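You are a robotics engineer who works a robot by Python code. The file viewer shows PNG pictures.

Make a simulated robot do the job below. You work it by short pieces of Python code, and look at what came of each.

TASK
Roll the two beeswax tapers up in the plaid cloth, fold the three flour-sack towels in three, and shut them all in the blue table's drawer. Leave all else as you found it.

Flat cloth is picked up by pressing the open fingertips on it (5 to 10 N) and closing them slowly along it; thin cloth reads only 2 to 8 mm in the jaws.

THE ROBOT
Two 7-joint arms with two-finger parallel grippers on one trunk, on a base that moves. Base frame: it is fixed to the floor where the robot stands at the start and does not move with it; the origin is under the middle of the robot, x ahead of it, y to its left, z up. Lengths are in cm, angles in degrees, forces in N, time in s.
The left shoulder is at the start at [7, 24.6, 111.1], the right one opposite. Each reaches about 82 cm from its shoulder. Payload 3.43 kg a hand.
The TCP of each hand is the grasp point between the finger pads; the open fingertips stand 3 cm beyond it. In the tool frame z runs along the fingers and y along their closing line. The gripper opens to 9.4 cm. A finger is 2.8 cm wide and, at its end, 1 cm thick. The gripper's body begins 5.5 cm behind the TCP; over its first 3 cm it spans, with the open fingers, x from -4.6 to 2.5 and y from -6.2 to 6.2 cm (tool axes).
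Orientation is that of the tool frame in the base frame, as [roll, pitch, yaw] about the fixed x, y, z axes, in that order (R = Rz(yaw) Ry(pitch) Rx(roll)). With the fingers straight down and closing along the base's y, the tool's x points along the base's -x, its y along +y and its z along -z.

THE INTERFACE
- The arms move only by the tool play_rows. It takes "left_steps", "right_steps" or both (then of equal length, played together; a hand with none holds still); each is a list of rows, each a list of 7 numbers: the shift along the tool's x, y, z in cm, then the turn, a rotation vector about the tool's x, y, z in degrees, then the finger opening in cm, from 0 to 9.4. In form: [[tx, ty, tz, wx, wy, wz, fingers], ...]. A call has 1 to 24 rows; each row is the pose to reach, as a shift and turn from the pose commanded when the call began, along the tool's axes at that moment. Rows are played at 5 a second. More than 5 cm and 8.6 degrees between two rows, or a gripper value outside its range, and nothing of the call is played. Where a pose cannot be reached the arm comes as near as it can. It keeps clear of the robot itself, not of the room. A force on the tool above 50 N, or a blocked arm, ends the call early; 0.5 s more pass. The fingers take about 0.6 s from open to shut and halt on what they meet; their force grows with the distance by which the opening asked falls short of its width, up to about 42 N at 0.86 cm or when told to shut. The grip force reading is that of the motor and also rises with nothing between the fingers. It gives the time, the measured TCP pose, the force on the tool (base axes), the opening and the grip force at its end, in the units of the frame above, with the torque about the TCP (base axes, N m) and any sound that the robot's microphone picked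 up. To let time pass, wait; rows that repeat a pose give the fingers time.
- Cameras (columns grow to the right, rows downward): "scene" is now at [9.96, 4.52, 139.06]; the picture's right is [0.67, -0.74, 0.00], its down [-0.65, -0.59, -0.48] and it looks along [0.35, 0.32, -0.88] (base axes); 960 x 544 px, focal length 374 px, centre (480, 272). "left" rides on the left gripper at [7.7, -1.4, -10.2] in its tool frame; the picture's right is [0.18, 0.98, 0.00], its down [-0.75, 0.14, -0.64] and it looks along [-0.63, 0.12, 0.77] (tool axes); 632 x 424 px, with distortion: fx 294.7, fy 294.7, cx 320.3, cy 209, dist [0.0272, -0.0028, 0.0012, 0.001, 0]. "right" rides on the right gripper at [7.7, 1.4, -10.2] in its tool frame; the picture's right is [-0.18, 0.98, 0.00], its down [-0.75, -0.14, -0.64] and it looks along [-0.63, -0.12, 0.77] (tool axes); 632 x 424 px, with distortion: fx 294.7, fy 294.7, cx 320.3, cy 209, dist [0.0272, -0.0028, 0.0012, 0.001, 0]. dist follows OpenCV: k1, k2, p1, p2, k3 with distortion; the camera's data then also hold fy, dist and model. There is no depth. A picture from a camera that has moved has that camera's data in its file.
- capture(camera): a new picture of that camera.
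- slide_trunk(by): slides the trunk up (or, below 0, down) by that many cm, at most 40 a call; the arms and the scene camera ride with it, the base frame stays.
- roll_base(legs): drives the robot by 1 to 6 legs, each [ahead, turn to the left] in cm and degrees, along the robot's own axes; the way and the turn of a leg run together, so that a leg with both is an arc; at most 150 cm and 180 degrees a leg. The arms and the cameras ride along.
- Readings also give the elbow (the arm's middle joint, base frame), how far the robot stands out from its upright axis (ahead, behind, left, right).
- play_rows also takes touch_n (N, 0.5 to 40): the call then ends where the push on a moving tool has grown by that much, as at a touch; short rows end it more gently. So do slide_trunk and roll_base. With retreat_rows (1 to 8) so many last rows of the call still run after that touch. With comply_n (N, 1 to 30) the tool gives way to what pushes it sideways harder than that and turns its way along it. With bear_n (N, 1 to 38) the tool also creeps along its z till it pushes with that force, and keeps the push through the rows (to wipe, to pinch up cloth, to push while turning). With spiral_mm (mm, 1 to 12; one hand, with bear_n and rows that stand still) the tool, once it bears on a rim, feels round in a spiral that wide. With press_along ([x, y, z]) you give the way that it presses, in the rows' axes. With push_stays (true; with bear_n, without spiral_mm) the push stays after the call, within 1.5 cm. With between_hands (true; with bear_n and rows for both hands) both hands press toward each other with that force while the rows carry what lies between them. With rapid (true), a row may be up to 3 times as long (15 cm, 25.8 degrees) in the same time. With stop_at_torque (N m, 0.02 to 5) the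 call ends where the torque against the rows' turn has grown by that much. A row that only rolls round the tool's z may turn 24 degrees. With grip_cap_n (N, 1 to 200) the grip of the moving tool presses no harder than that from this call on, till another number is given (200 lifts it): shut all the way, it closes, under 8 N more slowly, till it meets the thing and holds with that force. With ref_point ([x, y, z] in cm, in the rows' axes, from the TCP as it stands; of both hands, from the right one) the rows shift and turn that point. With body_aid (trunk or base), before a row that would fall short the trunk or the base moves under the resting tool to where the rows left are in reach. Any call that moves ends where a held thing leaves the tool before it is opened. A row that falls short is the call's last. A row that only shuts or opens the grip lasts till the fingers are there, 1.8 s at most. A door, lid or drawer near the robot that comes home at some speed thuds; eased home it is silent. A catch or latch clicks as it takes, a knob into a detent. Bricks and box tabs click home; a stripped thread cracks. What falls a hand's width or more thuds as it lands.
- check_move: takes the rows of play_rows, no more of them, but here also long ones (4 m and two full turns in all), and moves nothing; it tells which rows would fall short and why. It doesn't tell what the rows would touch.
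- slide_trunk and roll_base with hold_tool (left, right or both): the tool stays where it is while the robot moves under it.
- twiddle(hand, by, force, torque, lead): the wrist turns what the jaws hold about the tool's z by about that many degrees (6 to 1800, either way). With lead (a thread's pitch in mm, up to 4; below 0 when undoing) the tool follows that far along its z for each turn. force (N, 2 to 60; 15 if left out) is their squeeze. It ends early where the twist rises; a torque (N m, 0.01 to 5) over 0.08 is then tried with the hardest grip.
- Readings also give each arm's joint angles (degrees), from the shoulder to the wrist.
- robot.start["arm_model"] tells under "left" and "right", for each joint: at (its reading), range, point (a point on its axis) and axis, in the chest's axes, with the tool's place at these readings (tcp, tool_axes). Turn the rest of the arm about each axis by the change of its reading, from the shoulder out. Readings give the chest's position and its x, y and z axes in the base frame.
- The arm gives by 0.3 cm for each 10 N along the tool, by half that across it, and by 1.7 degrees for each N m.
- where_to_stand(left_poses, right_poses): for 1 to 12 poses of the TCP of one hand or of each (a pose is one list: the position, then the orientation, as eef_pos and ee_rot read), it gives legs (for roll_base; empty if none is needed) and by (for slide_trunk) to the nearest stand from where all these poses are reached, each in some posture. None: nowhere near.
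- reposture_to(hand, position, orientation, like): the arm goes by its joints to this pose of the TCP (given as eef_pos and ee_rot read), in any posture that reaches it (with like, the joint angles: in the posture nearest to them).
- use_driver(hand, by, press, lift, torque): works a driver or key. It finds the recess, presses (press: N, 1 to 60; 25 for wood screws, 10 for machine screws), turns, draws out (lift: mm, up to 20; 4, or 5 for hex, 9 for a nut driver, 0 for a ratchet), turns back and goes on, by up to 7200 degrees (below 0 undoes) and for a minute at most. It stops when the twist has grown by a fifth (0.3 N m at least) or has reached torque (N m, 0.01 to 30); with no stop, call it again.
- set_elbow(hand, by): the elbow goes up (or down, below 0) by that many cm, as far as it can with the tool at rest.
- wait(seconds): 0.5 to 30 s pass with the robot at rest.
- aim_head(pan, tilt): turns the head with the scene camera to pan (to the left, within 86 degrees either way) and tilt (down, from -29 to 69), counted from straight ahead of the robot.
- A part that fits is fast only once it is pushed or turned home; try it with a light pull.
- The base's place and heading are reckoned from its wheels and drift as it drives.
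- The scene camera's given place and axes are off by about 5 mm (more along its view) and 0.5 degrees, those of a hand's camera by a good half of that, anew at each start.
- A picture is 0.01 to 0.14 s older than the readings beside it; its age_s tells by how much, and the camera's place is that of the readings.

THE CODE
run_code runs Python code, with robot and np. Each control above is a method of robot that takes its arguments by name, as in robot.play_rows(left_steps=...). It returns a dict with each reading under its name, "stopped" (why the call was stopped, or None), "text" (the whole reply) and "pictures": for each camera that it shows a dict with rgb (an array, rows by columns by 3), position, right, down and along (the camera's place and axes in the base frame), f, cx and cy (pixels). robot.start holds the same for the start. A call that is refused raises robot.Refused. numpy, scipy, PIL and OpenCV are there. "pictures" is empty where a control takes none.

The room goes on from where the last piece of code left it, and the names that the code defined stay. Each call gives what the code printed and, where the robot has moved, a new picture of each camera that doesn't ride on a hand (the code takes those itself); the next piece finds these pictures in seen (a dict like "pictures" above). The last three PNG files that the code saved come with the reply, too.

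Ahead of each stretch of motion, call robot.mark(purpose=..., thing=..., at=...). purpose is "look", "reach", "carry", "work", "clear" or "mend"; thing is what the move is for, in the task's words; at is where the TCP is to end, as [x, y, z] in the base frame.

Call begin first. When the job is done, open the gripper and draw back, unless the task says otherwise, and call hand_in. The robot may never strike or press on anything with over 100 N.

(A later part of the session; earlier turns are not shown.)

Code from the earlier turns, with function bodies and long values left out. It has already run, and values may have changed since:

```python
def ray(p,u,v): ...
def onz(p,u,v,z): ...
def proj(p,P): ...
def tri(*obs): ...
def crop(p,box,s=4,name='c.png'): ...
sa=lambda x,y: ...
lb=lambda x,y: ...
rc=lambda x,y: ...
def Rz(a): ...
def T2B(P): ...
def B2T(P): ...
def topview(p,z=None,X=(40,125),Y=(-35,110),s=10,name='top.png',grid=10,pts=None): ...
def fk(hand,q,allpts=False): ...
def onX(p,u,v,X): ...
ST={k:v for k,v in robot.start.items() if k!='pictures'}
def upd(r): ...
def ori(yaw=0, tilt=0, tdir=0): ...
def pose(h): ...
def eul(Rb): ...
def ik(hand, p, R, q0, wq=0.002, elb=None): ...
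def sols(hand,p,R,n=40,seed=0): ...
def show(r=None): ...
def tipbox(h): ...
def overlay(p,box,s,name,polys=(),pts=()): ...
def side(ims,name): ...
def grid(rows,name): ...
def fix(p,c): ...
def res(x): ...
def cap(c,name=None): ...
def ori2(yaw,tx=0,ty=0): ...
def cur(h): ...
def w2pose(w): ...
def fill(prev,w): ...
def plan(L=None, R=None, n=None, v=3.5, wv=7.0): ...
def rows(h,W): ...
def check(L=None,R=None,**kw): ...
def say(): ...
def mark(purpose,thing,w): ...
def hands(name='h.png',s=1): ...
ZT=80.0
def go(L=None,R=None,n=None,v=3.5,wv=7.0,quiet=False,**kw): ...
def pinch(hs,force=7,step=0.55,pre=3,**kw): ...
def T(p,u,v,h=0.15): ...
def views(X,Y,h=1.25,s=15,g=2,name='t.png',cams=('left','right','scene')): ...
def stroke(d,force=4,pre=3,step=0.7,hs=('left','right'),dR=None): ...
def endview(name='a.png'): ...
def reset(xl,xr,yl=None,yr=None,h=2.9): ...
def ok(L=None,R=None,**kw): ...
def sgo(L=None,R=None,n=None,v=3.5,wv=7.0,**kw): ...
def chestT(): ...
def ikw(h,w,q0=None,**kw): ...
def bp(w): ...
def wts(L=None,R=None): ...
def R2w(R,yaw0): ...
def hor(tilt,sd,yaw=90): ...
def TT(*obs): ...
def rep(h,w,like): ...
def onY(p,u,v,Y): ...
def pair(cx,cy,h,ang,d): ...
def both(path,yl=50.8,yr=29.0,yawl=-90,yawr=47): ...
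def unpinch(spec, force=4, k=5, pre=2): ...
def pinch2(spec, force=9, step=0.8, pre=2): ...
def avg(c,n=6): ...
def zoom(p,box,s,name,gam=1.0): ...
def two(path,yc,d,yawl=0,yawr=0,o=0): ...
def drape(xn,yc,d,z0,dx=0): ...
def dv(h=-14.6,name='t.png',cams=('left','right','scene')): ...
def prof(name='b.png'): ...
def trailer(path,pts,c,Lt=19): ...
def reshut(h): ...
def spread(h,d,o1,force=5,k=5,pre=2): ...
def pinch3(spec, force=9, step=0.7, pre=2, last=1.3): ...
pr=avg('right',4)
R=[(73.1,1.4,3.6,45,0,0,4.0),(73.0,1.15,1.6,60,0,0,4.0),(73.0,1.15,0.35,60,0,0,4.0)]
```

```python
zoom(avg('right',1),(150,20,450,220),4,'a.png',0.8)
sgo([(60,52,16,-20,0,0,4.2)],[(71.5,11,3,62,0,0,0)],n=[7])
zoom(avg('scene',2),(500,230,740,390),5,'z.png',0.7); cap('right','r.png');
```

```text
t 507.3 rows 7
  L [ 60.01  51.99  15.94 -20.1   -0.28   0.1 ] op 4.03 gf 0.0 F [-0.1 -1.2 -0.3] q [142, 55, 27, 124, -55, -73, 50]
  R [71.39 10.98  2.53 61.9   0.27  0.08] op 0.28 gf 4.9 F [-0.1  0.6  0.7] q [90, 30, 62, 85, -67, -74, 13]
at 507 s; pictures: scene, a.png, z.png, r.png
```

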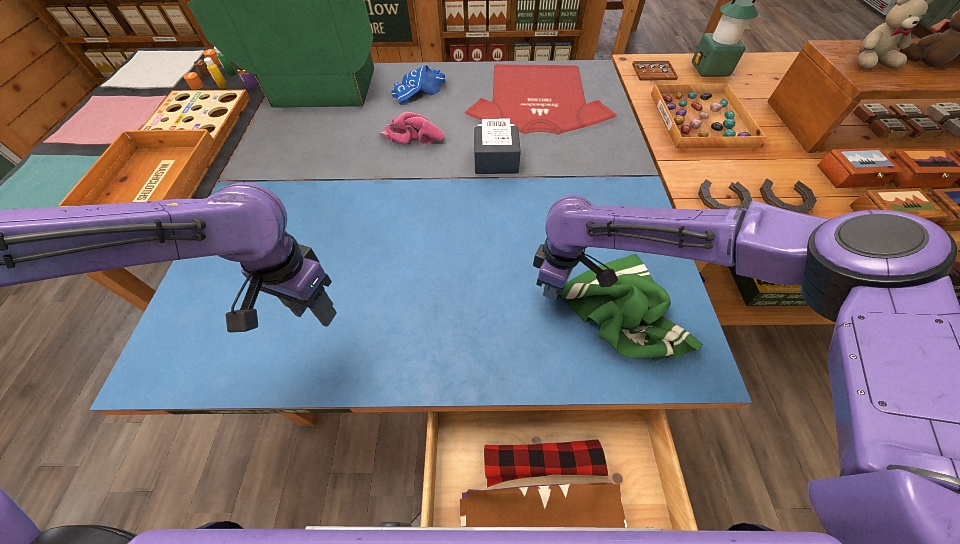

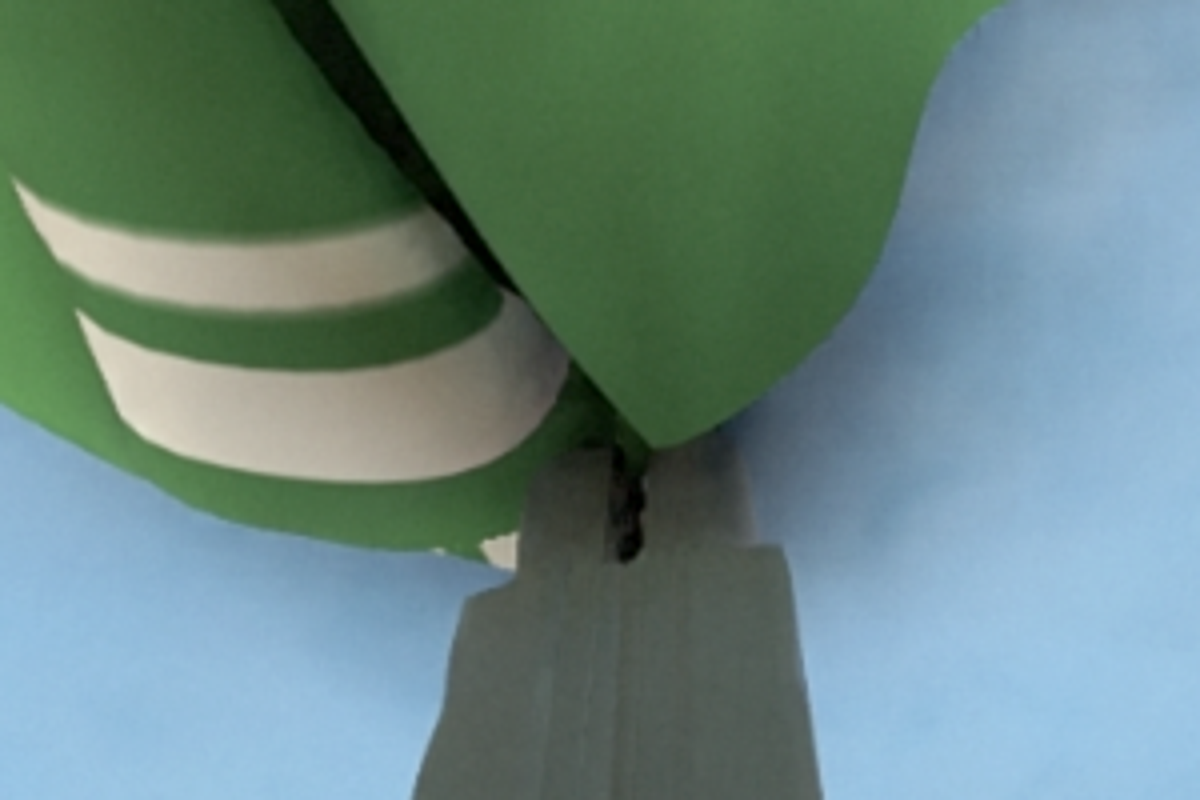

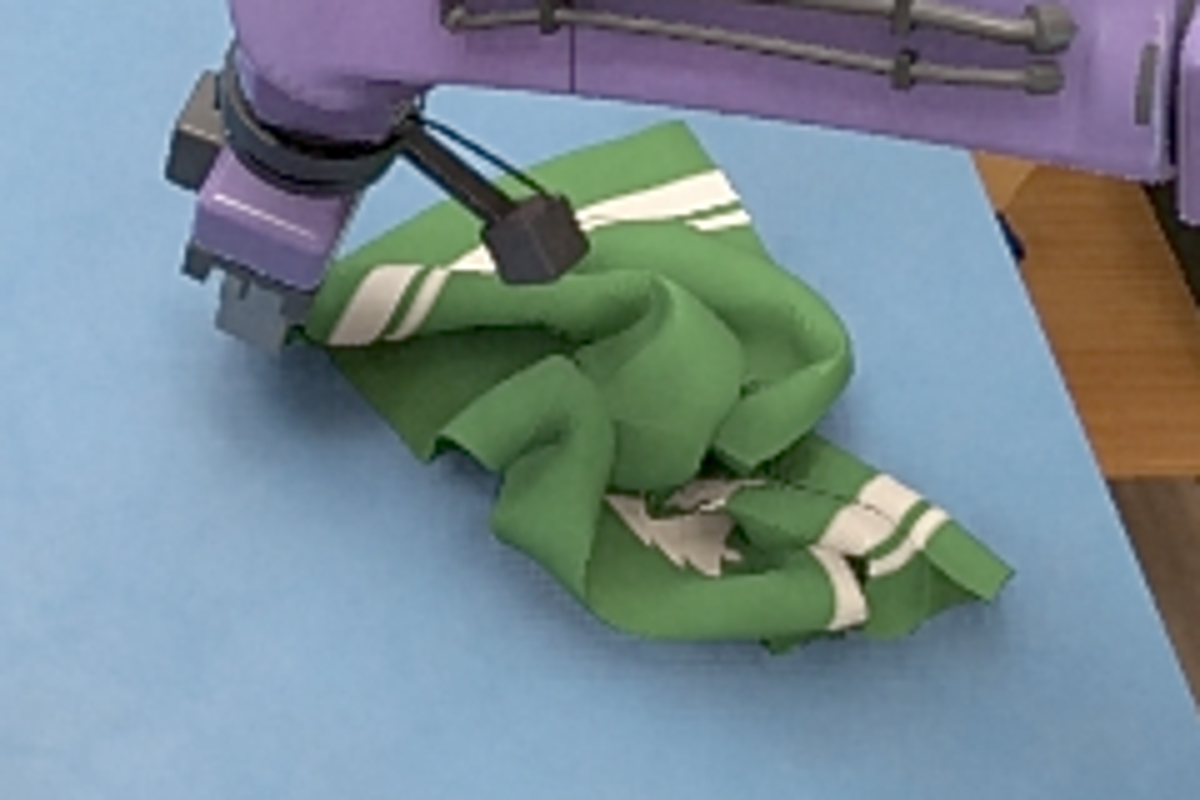

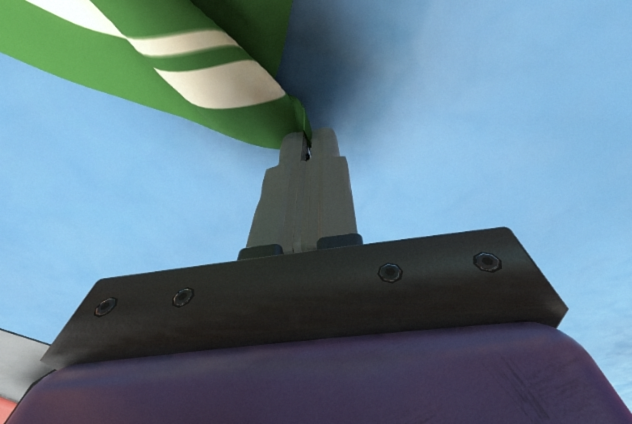

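```python
mark('carry','green flour-sack towel',(66,23,0.5))
sgo([(61,48,13,-10,0,0,4.2),(62,45,11,0,0,0,4.2)],[(68.5,17.5,2.5,62,0,0,0),(66,23,0.55,62,0,0,0)],n=[4,4])
mark('reach','green flour-sack towel',(78,3,7))
sgo([(62,44.5,11,1,0,0,4.2),(62,43,10.5,5,0,0,4.2),(63,34,9,12,0,0,4.2),(65,24.5,7,20,0,0,4.2)],
    [(66,23,0.7,62,0,0,2.4),(66.5,22.5,5,60,0,0,3),(73,11,9,42,0,0,4.2),(77,3,7.5,25,0,0,4.2)],n=[3,2,5,4])
views((55,90),(-14,32),h=0.2,s=13,g=2); hands()
```

```text
t 509.4 rows 8
  L [62.02 44.94 11.07  0.    0.1   0.1 ] op 4.03 gf 0.0 F [-0.4 -0.2  0.2] q [128, 37, 32, 118, -57, -58, 75]
  R [65.98 22.99  0.59 61.8  -0.18  0.09] op 0.28 gf 4.5 F [-0.5 -0.4  0.5] q [88, 14, 62, 85, -70, -73, 30]
 t 512.9 rows 14
  L [64.97 24.59  7.11 19.9  -0.03 -0.22] op 4.03 gf 0.1 F [ 0.2 -0.1  0.1] q [113, 0, 44, 90, -44, -56, 103]
  R [77.02  3.06  7.52 25.3   0.05  0.36] op 4.19 gf 0.0 F [ 0.2  0.3 -0.3] q [96, 34, 61, 75, -55, -79, 34]
at 513 s; pictures: scene, t.png, h.png
```

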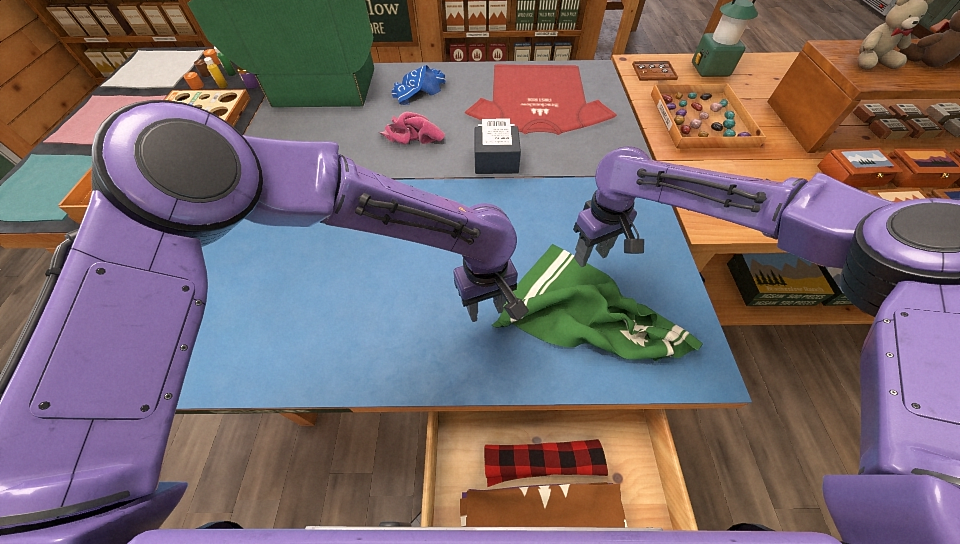

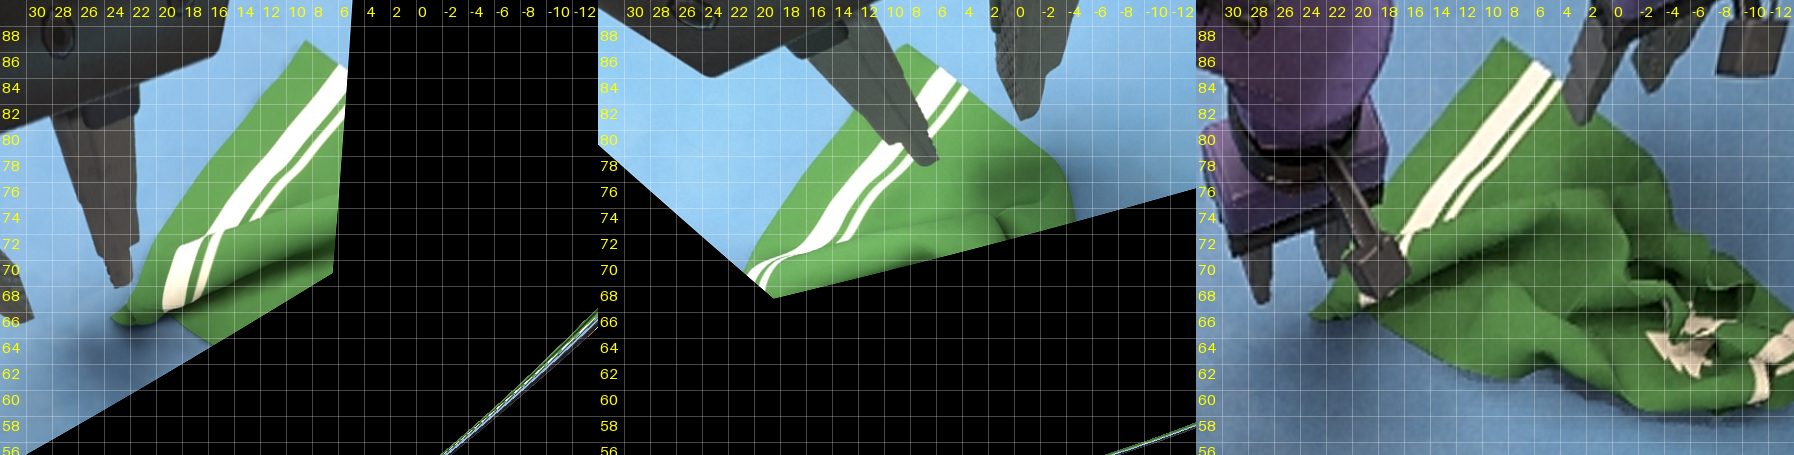

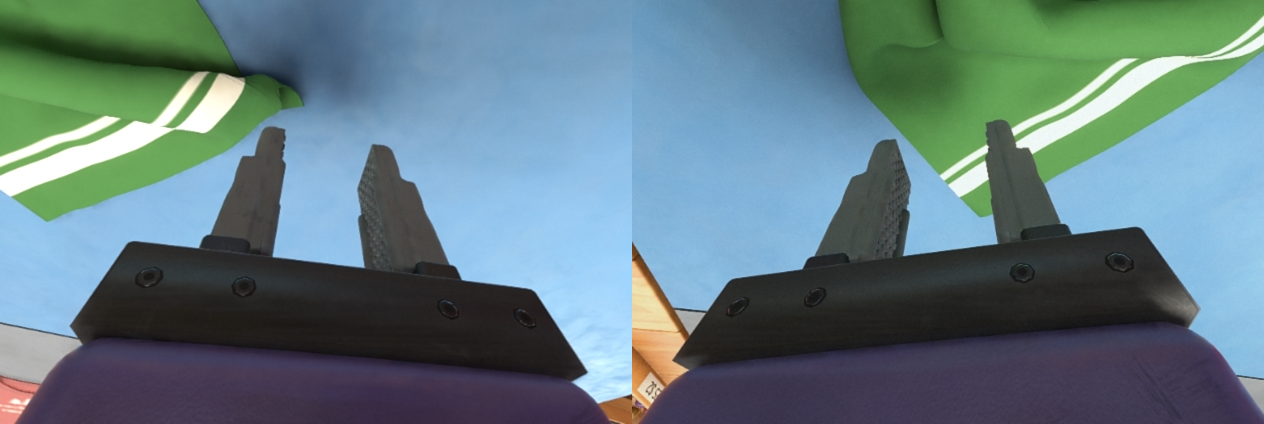

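```python
L=[(66.3,23.0,4.5,-60,0,0,4.6),(66.6,22.7,2.2,-80,0,0,4.6),(66.6,22.7,0.35,-80,0,0,4.6)]
R=[(82,8,4.5,48,2,0,4.2),(83.3,8.9,2.2,54,2,0,4.2),(83.3,8.9,0.4,54,2,0,4.2)]
print(ok(L,R))
mark('reach','green flour-sack towel',(75,15.8,0.4))
sgo(L,R,n=[10,3,2])
hands('a.png')
pinch3({'left':(0,0),'right':(-0.8,0.6)})
hands()
```

```text
True
 t 517.0 rows 18
  L [ 66.73  22.71   0.29 -79.8   -0.02   0.1 ] op 4.62 gf 0.0 F [-0.2 -0.9  0.4] q [90, 4, 58, 76, -63, -69, 10]
  R [83.43  8.83  0.32 53.99  2.07 -0.39] op 4.19 gf 0.0 F [0.  0.4 0.9] q [80, 10, 67, 38, -55, -77, -6]
pinch3 None  t 519.2
  L [ 66.54  22.58   0.05 -79.7    0.23  -0.16] op 0.25 gf 42.3 F [-0.4 -1.1  9.5] q [89, 3, 58, 76, -63, -69, 10]
  R [82.62  9.37  0.17 53.77  2.72 -0.01] op 0.0 gf 32.6 F [ 2.  -0.7  9.8] q [81, 12, 65, 42, -56, -75, -3]
at 519 s; pictures: scene, a.png, h.png
```

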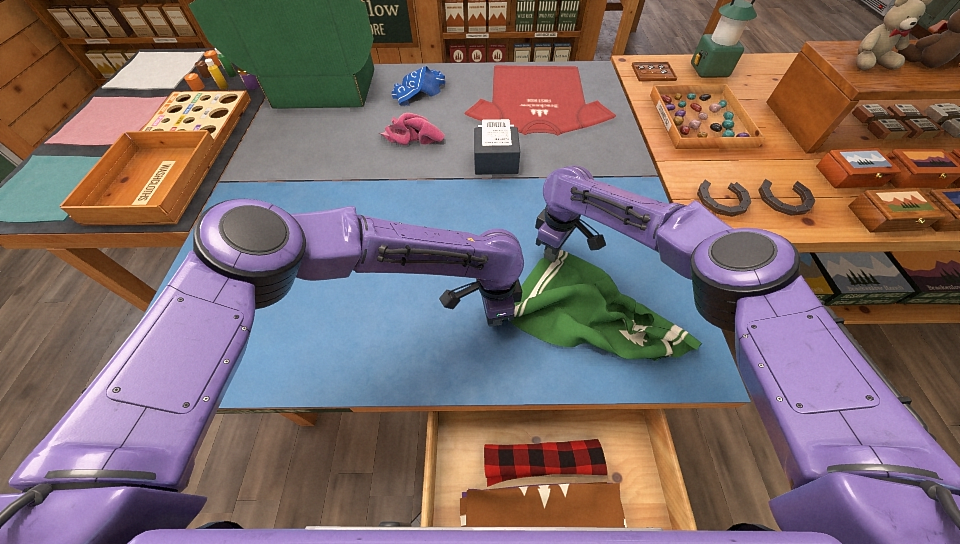

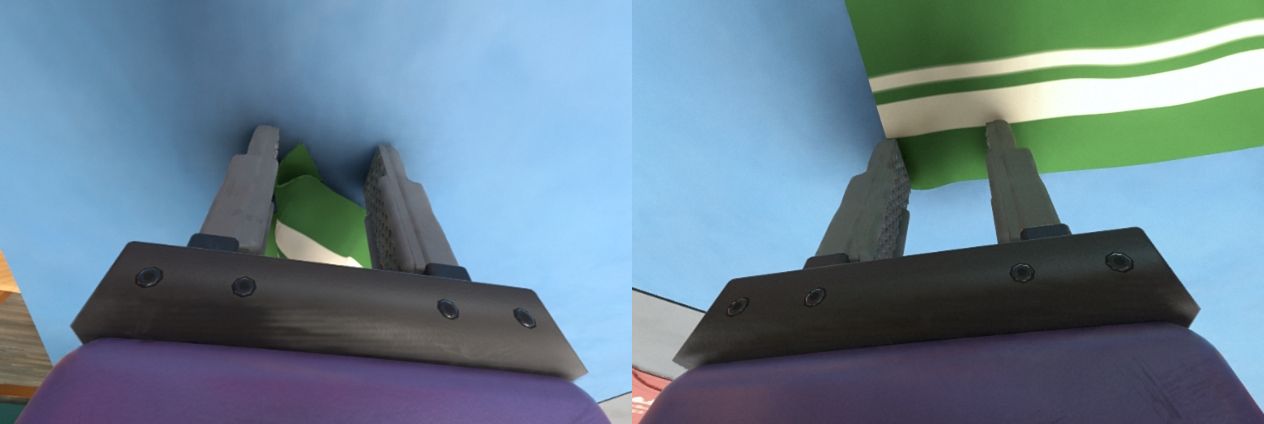

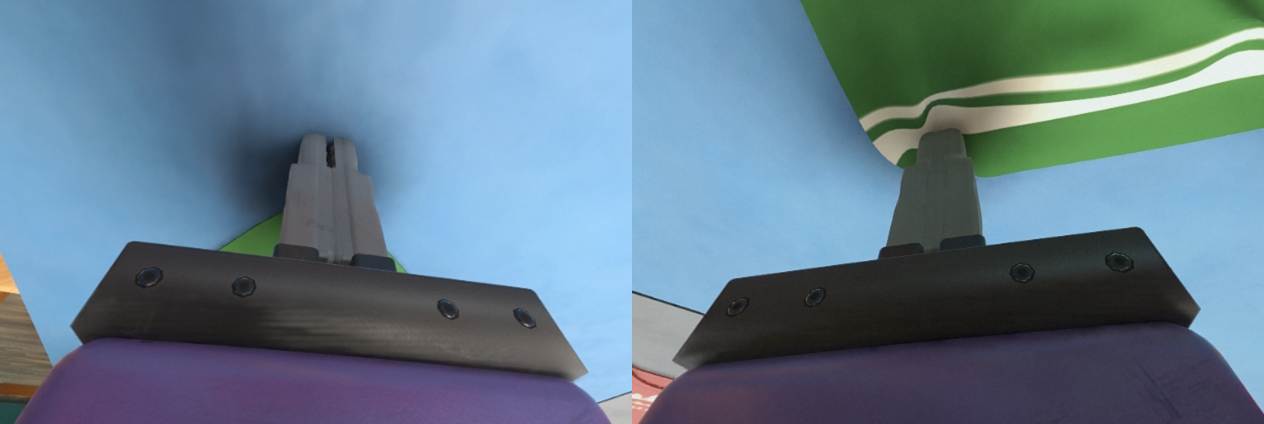

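```python
mark('mend','green flour-sack towel',(83,9,0.4))
sgo(None,[(82.6,9.3,2.0,54,0,0,0.8),(82.6,9.3,3.2,54,0,0,4.4)],n=[2,3])
pr=avg('right',3)
topview(pr,z=ZT+0.15,X=(74,92),Y=(-2,18),s=45,grid=1,name='a.png');
```

```text
t 521.5 rows 5
  L [ 66.54  22.58   0.04 -79.7    0.13  -0.18] op 0.25 gf 42.3 F [-2.1 -0.9 10.2] q [89, 3, 58, 76, -63, -69, 10]
  R [82.58  9.25  2.78 54.2  -0.4  -0.21] op 4.43 gf 0.1 F [0.8 0.2 0.4] q [83, 11, 66, 41, -51, -82, -3]
at 521 s; pictures: scene, a.png
```

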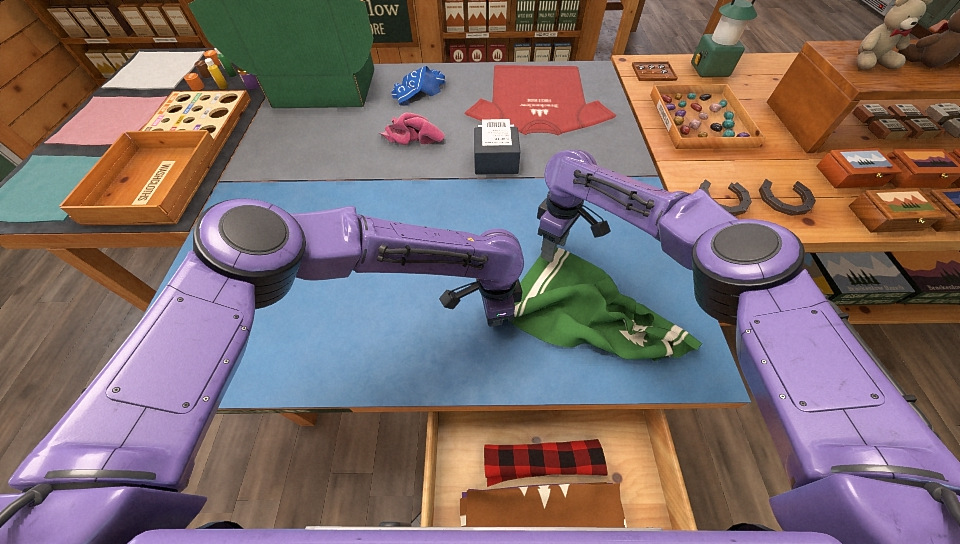

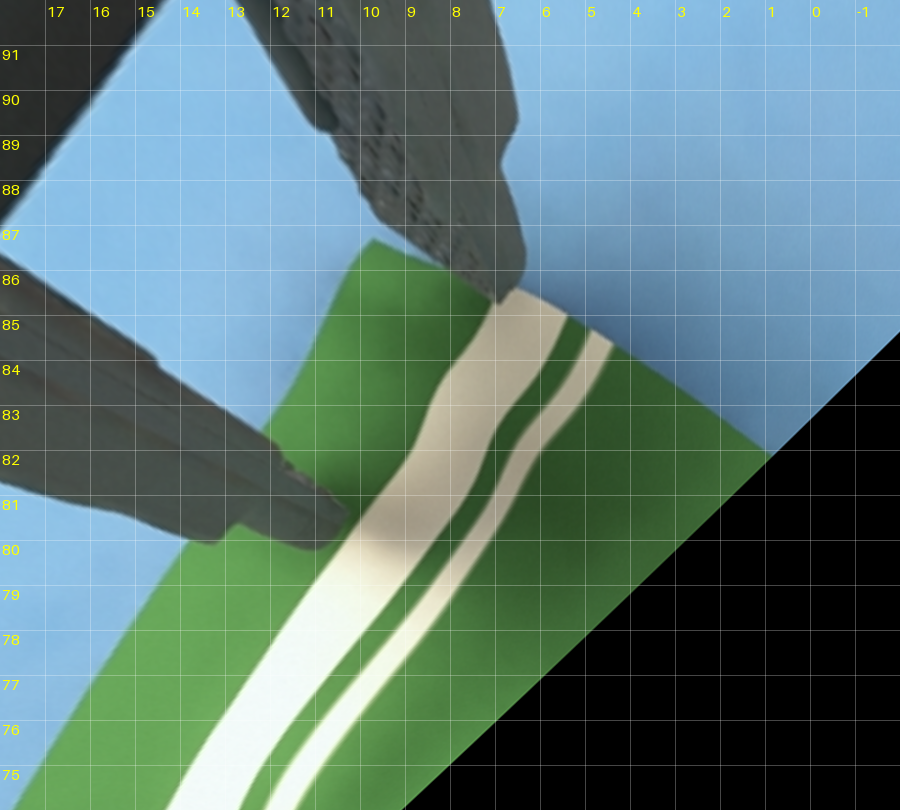

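```python
sgo(None,[(83.0,10.1,1.6,59,0,0,4.4),(83.0,10.1,0.35,59,0,0,4.4)],n=[2,2])
pinch3({'right':(0,0)},step=0.6)
cap('right','r.png');
```

```text
t 522.7 rows 4
  L [ 66.54  22.58   0.05 -79.7    0.13  -0.18] op 0.25 gf 42.3 F [-1.7 -1.  10.1] q [89, 3, 58, 76, -63, -69, 10]
  R [83.01 10.19  0.34 59.   -0.46 -0.19] op 4.43 gf 0.1 F [0.5 0.  0.8] q [78, 6, 67, 30, -51, -81, -12]
pinch3 None  t 531.1
  L [ 66.56  22.58   0.05 -79.4    0.37  -0.34] op 0.25 gf 42.1 F [ 1.2 -2.9  7.3] q [89, 3, 58, 76, -64, -68, 10]
  R [82.86 10.44  0.14 59.1  -0.21  0.24] op 0.4 gf 7.2 F [-4.5  4.1  9.3] q [78, 6, 66, 30, -51, -80, -13]
at 531 s; pictures: scene, r.png
```

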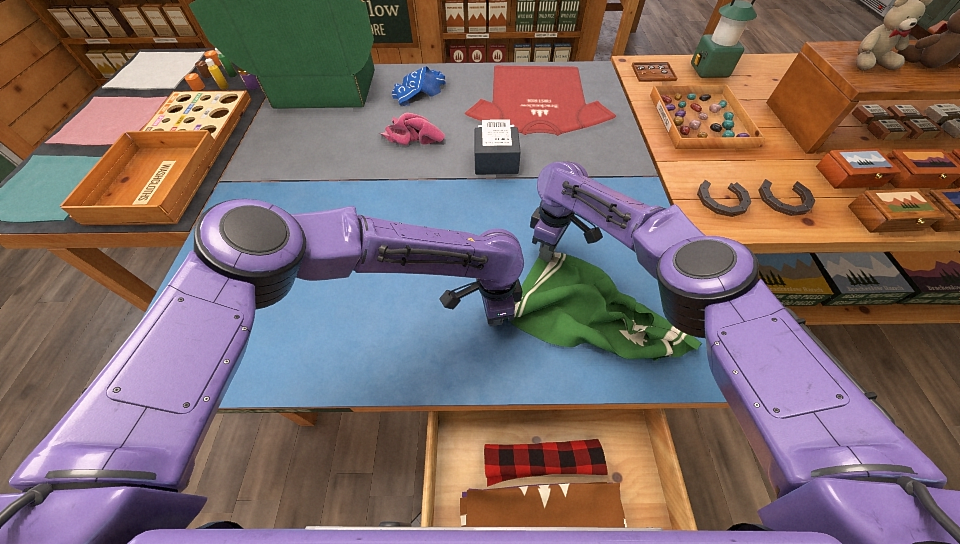

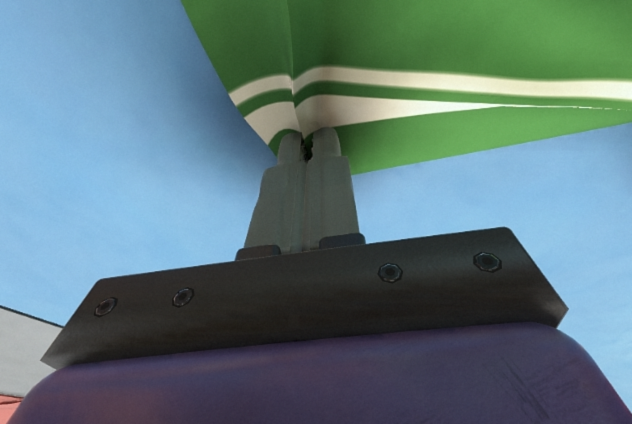

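```python
mark('carry','green flour-sack towel',(53,26,44))
sgo([(67.6,21.9,1.2,-82,0,0,0)],[(82.7,10.5,0.4,59,0,0,0)],n=[3])
if ST['right_gripper_force']<12: reshut('right')
```

```text
t 532.3 rows 3
  L [ 67.68  22.03   0.82 -82.5   -0.42   0.15] op 0.25 gf 42.5 F [-0.  -0.1 -0.1] q [89, 2, 59, 72, -61, -71, 6]
  R [82.97 10.32  0.16 58.9  -0.15 -0.26] op 0.25 gf 41.7 F [-0.2  1.1  3.9] q [79, 6, 66, 32, -51, -80, -12]
at 532 s; pictures: scene
```

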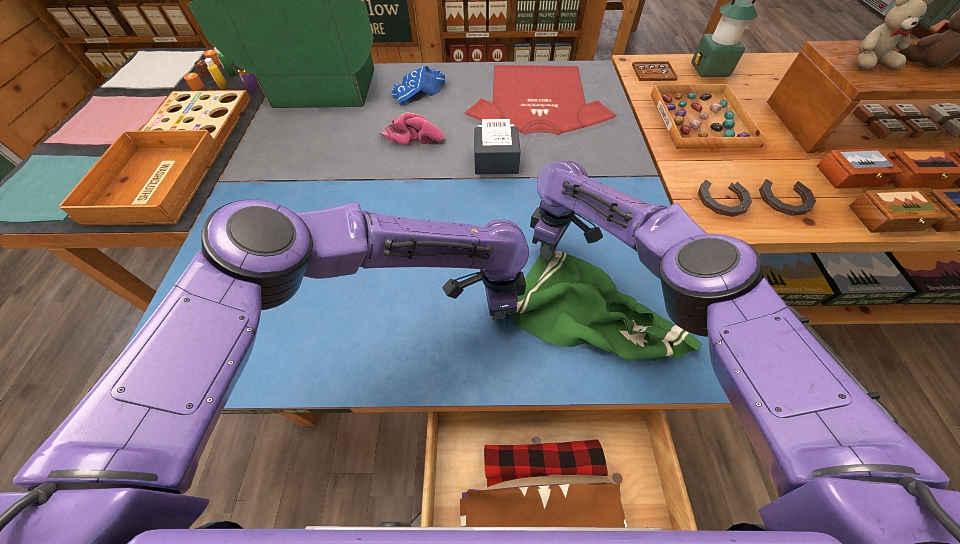

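```python
L=[];R=[]
for cx,cy,h,ang,yl,yr,t in [(73,18,10,128,-90,43,2),(64,22.5,28,103,-97,15,7),(54,26,44,90,-100,0,11)]:
    a,b=pair(cx,cy,h,ang,19.5); L.append((*a,yl,t,0,0)); R.append((*b,yr,t,0,0))
print(ok(L,R))
sgo(L,R,n=[6,7,7])
hands()
```

```text
True
 t 537.5 rows 20
  L [  53.85   35.53   43.94 -100.     11.29    0.15] op 0.22 gf 42.2 F [-0.2 -0.5 -0.3] q [150, 41, 75, 118, -14, -110, 8]
  R [53.73 16.2  43.79  0.01 11.1   0.1 ] op 0.25 gf 42.6 F [0.1 0.5 0.4] q [156, 37, 69, 117, -13, -104, 102]
at 538 s; pictures: scene, h.png
```

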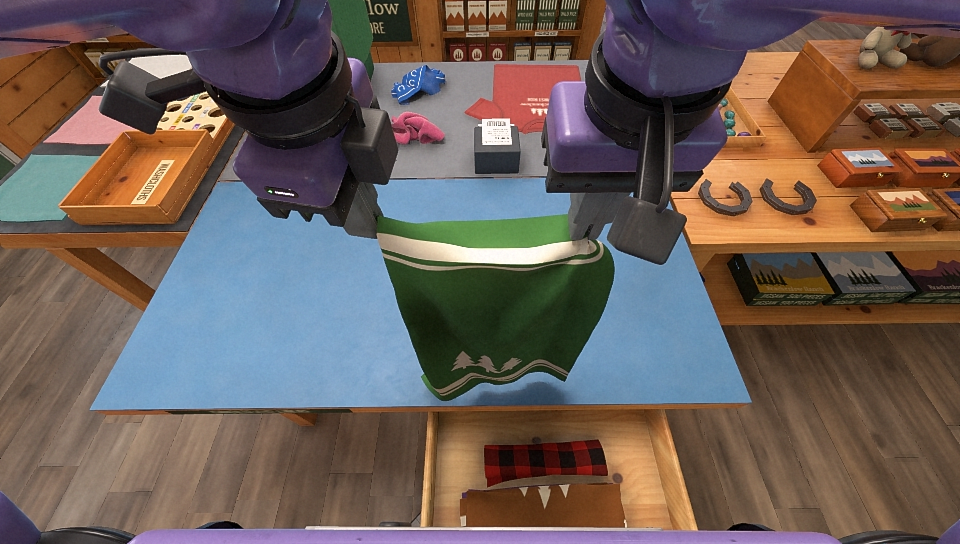

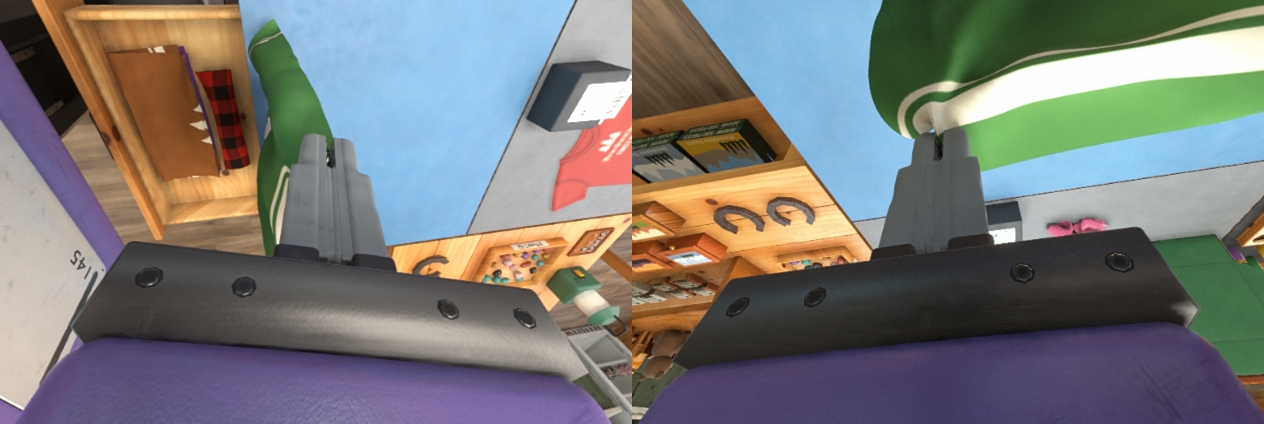

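```python
L,R=two([(48,42.5,0),(45,36.5,-5),(50,33.5,0),(59,31,7),(67,26,11),(77,15,13),(83.5,3.5,13),(85,0.7,12)],26,19.7,-100,0)
print(ok(L,R))
mark('carry','green flour-sack towel',(85,26,0.7))
sgo(L,R,n=[3,3,3,4,4,5,5,2])
hands()
```

```text
True
 t 549.3 rows 29
  L [ 84.87  35.74   0.68 -99.8   11.77   0.01] op 0.22 gf 41.5 F [-0.  -1.3  0.2] q [82, 9, 65, 46, -68, -66, -41]
  R [84.98 15.94  0.76 -0.04 12.2  -0.4 ] op 0.25 gf 41.5 F [0.6 0.4 0.2] q [83, 4, 59, 43, -62, -64, 57]
at 549 s; pictures: scene, h.png
```

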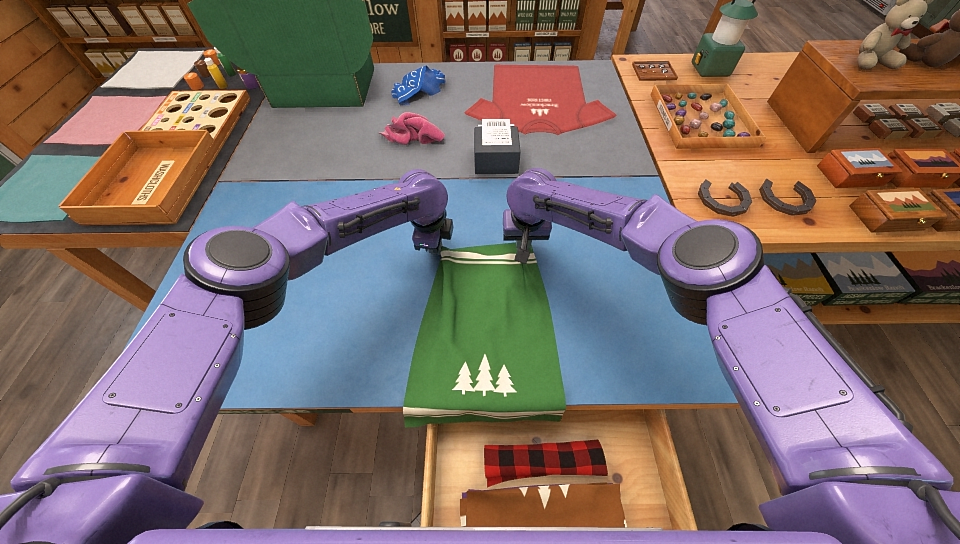

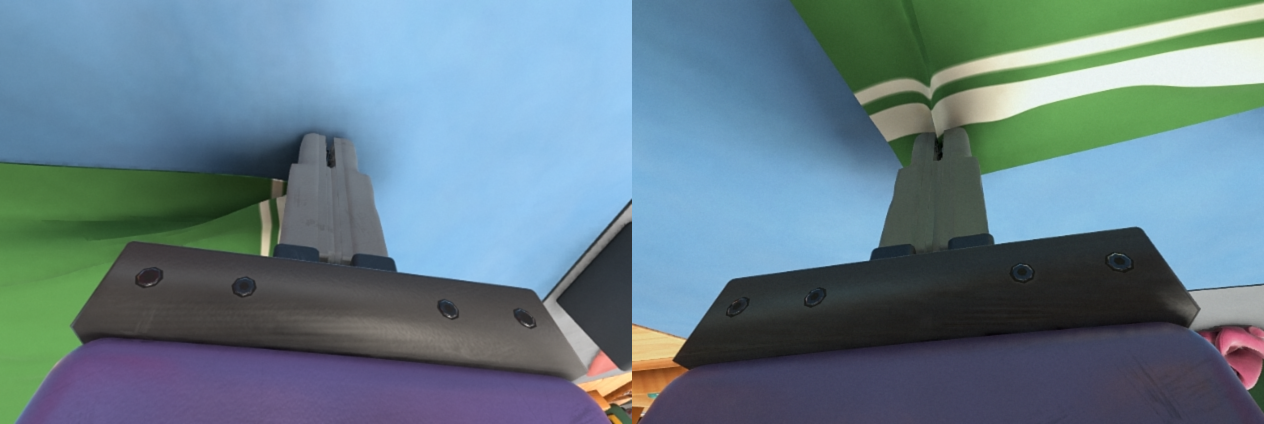

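```python
mark('clear','green flour-sack towel',(74,26,7))
unpinch({'left':(0,0.3,3.6),'right':(0,-2.2,4.6)},force=3.5)
L=[(83.5,37,5,-99,10,0,4.3),(73.5,38,7,-92,0,0,4.3)]
R=[(83,13.3,5,8,10,0,4.3),(73.5,13,7,90,0,0,4.3)]
mark('reach','green flour-sack towel',(73.5,25.5,7))
sgo(L,R,n=[3,10])
views((44,92),(3,50),h=0.15,s=12,g=2); hands()
```

```text
unpinch None  t 551.5
  L [ 85.    35.94   0.68 -99.7   12.15  -0.13] op 3.63 gf 0.0 F [ 0.8 -2.7  4. ] q [82, 10, 65, 47, -68, -65, -41]
  R [85.   13.73  0.43 -0.04 12.1  -0.4 ] op 4.65 gf 0.0 F [-0.1  2.2  1.6] q [84, 8, 58, 45, -62, -62, 56]
 t 555.6 rows 18
  L [ 73.55  38.2    6.84 -92.1   -0.1    0.1 ] op 4.22 gf 0.0 F [ 0.4 -1.  -0.7] q [96, 27, 62, 82, -59, -77, -18]
  R [73.58 12.91  6.89 90.1  -0.1   0.3 ] op 4.34 gf 0.1 F [ 0.6 -0.3  0.6] q [92, 27, 68, 81, -61, -81, -14]
at 556 s; pictures: scene, t.png, h.png
```

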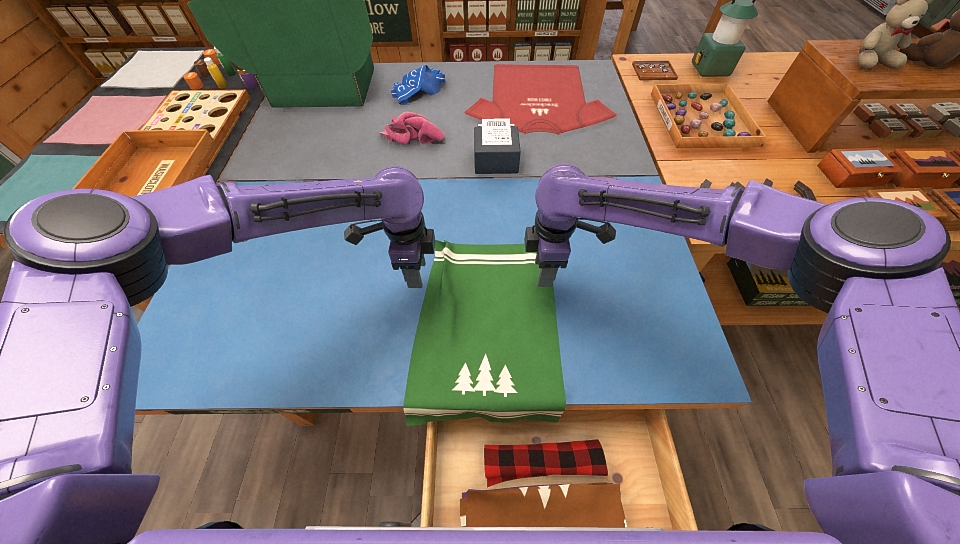

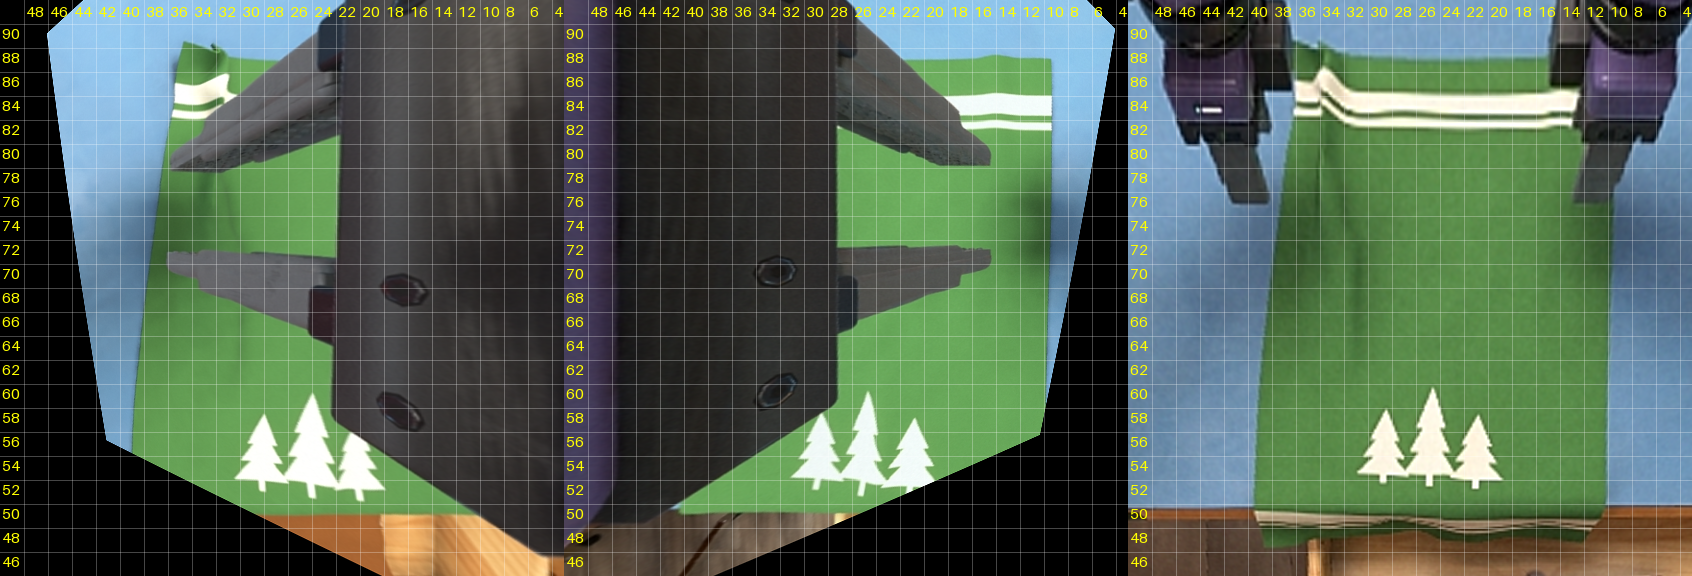

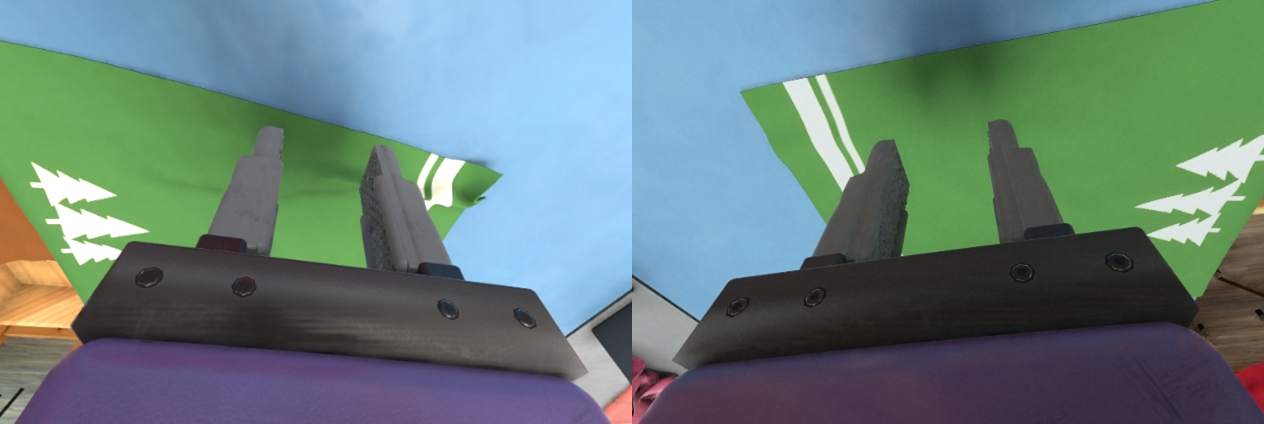

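```python
L=[(73.8,35.9,2.4,-96,0,0,4.3),(73.8,35.8,0.4,-96,0,0,4.3)]
R=[(72.8,11.1,2.4,90,0,0,4.3),(72.8,11.0,0.4,90,0,0,4.3)]
sgo(L,R,n=[3,2])
pinch3({'left':(0,0),'right':(0,0)})
hands()
```

```text
t 557.1 rows 5
  L [ 73.78  35.81   0.35 -96.4   -0.39   0.14] op 4.22 gf 0.1 F [-0.2 -0.9  0.3] q [89, 20, 60, 73, -62, -72, -24]
  R [72.8  11.06  0.42 90.   -0.1  -0.2 ] op 4.34 gf 0.0 F [ 0.4 -0.4  1. ] q [86, 27, 65, 79, -67, -74, -18]
pinch3 None  t 564.6
  L [ 73.67  35.71   0.2  -96.3    0.1   -0.01] op 0.25 gf 42.6 F [-0.1 -0.7  9.1] q [89, 20, 60, 73, -62, -71, -25]
  R [72.68 11.14  0.16 90.    0.2  -0.  ] op 0.22 gf 41.4 F [-1.   0.7  7.9] q [86, 27, 64, 78, -68, -73, -18]
at 565 s; pictures: scene, h.png
```

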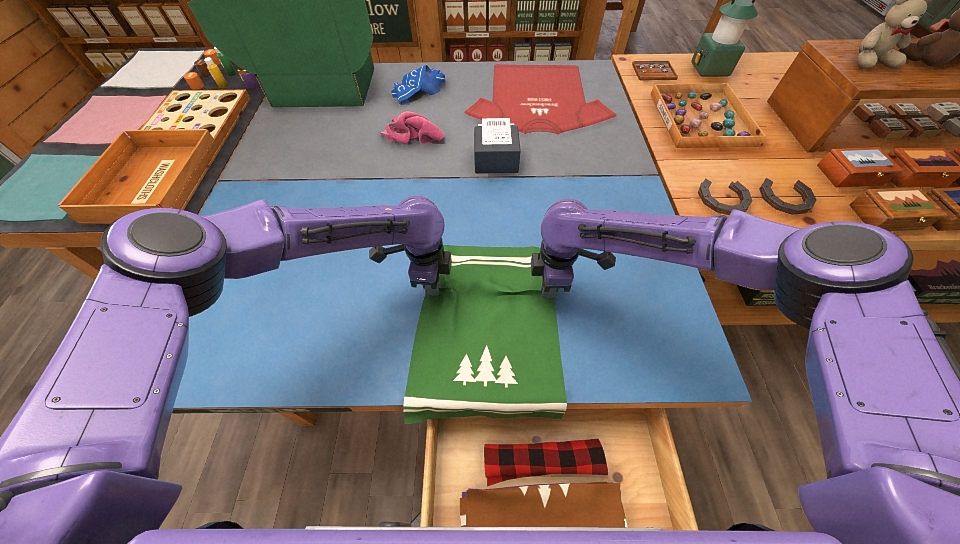

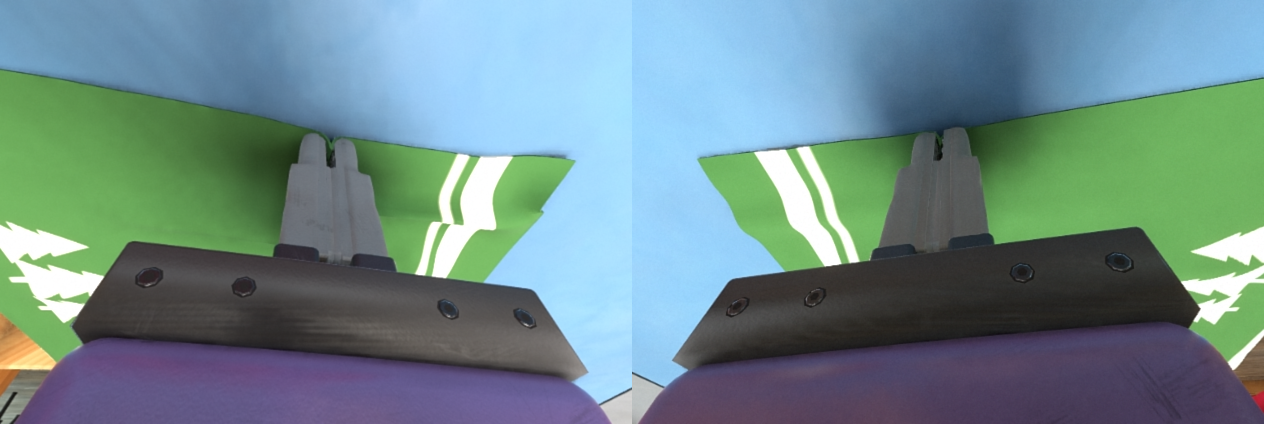

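```python
L1,R1=two([(71.5,9,0)],23.2,25.0,-92,90)
L2,R2=two([(67,22,0),(63,31,0)],22.5,25.5,-90,90)
mark('carry','green flour-sack towel',(41,22.5,31))
sgo(L1+L2,R1+R2,n=[5,5,4])
r=upd(robot.roll_base(legs=[[-22.5,0]])); print(r['stopped'],[l for l in r['text'].split('\n') if 'heading' in l]); say()
pl,pr=prof()
ps=avg('scene',3); topview(ps,z=ZT-13.7,X=(15,56),Y=(-16,42),s=14,grid=5,name='a.png'); zoom(cap('scene'),(360,180,680,420),4,'z.png',0.7)
```

```text
t 568.1 rows 14
  L [ 63.13  35.34  30.48 -89.9   -0.2    0.1 ] op 0.25 gf 41.8 F [ 0.1 -0.7 -0.6] q [130, 34, 65, 107, -30, -98, 3]
  R [63.14  9.77 30.63 90.   -0.1  -0.1 ] op 0.22 gf 42.1 F [0.7 0.2 0.1] q [126, 44, 69, 110, -32, -105, 3]
None ['robot x, y, heading: [-12.78, 22.28, 19.7]']
  L [ 41.23  35.5   30.35 -90.    -0.4    0.1 ] op 0.25 gf 41.4 F [-0.3 -0.8  0.3] q [130, 34, 65, 107, -29, -98, 3]
  R [41.13  9.92 30.44 89.9  -0.4  -0.1 ] op 0.22 gf 42.1 F [0.8 0.4 0. ] q [126, 44, 69, 110, -32, -105, 3]
at 571 s; pictures: scene, b.png, a.png, z.png
```

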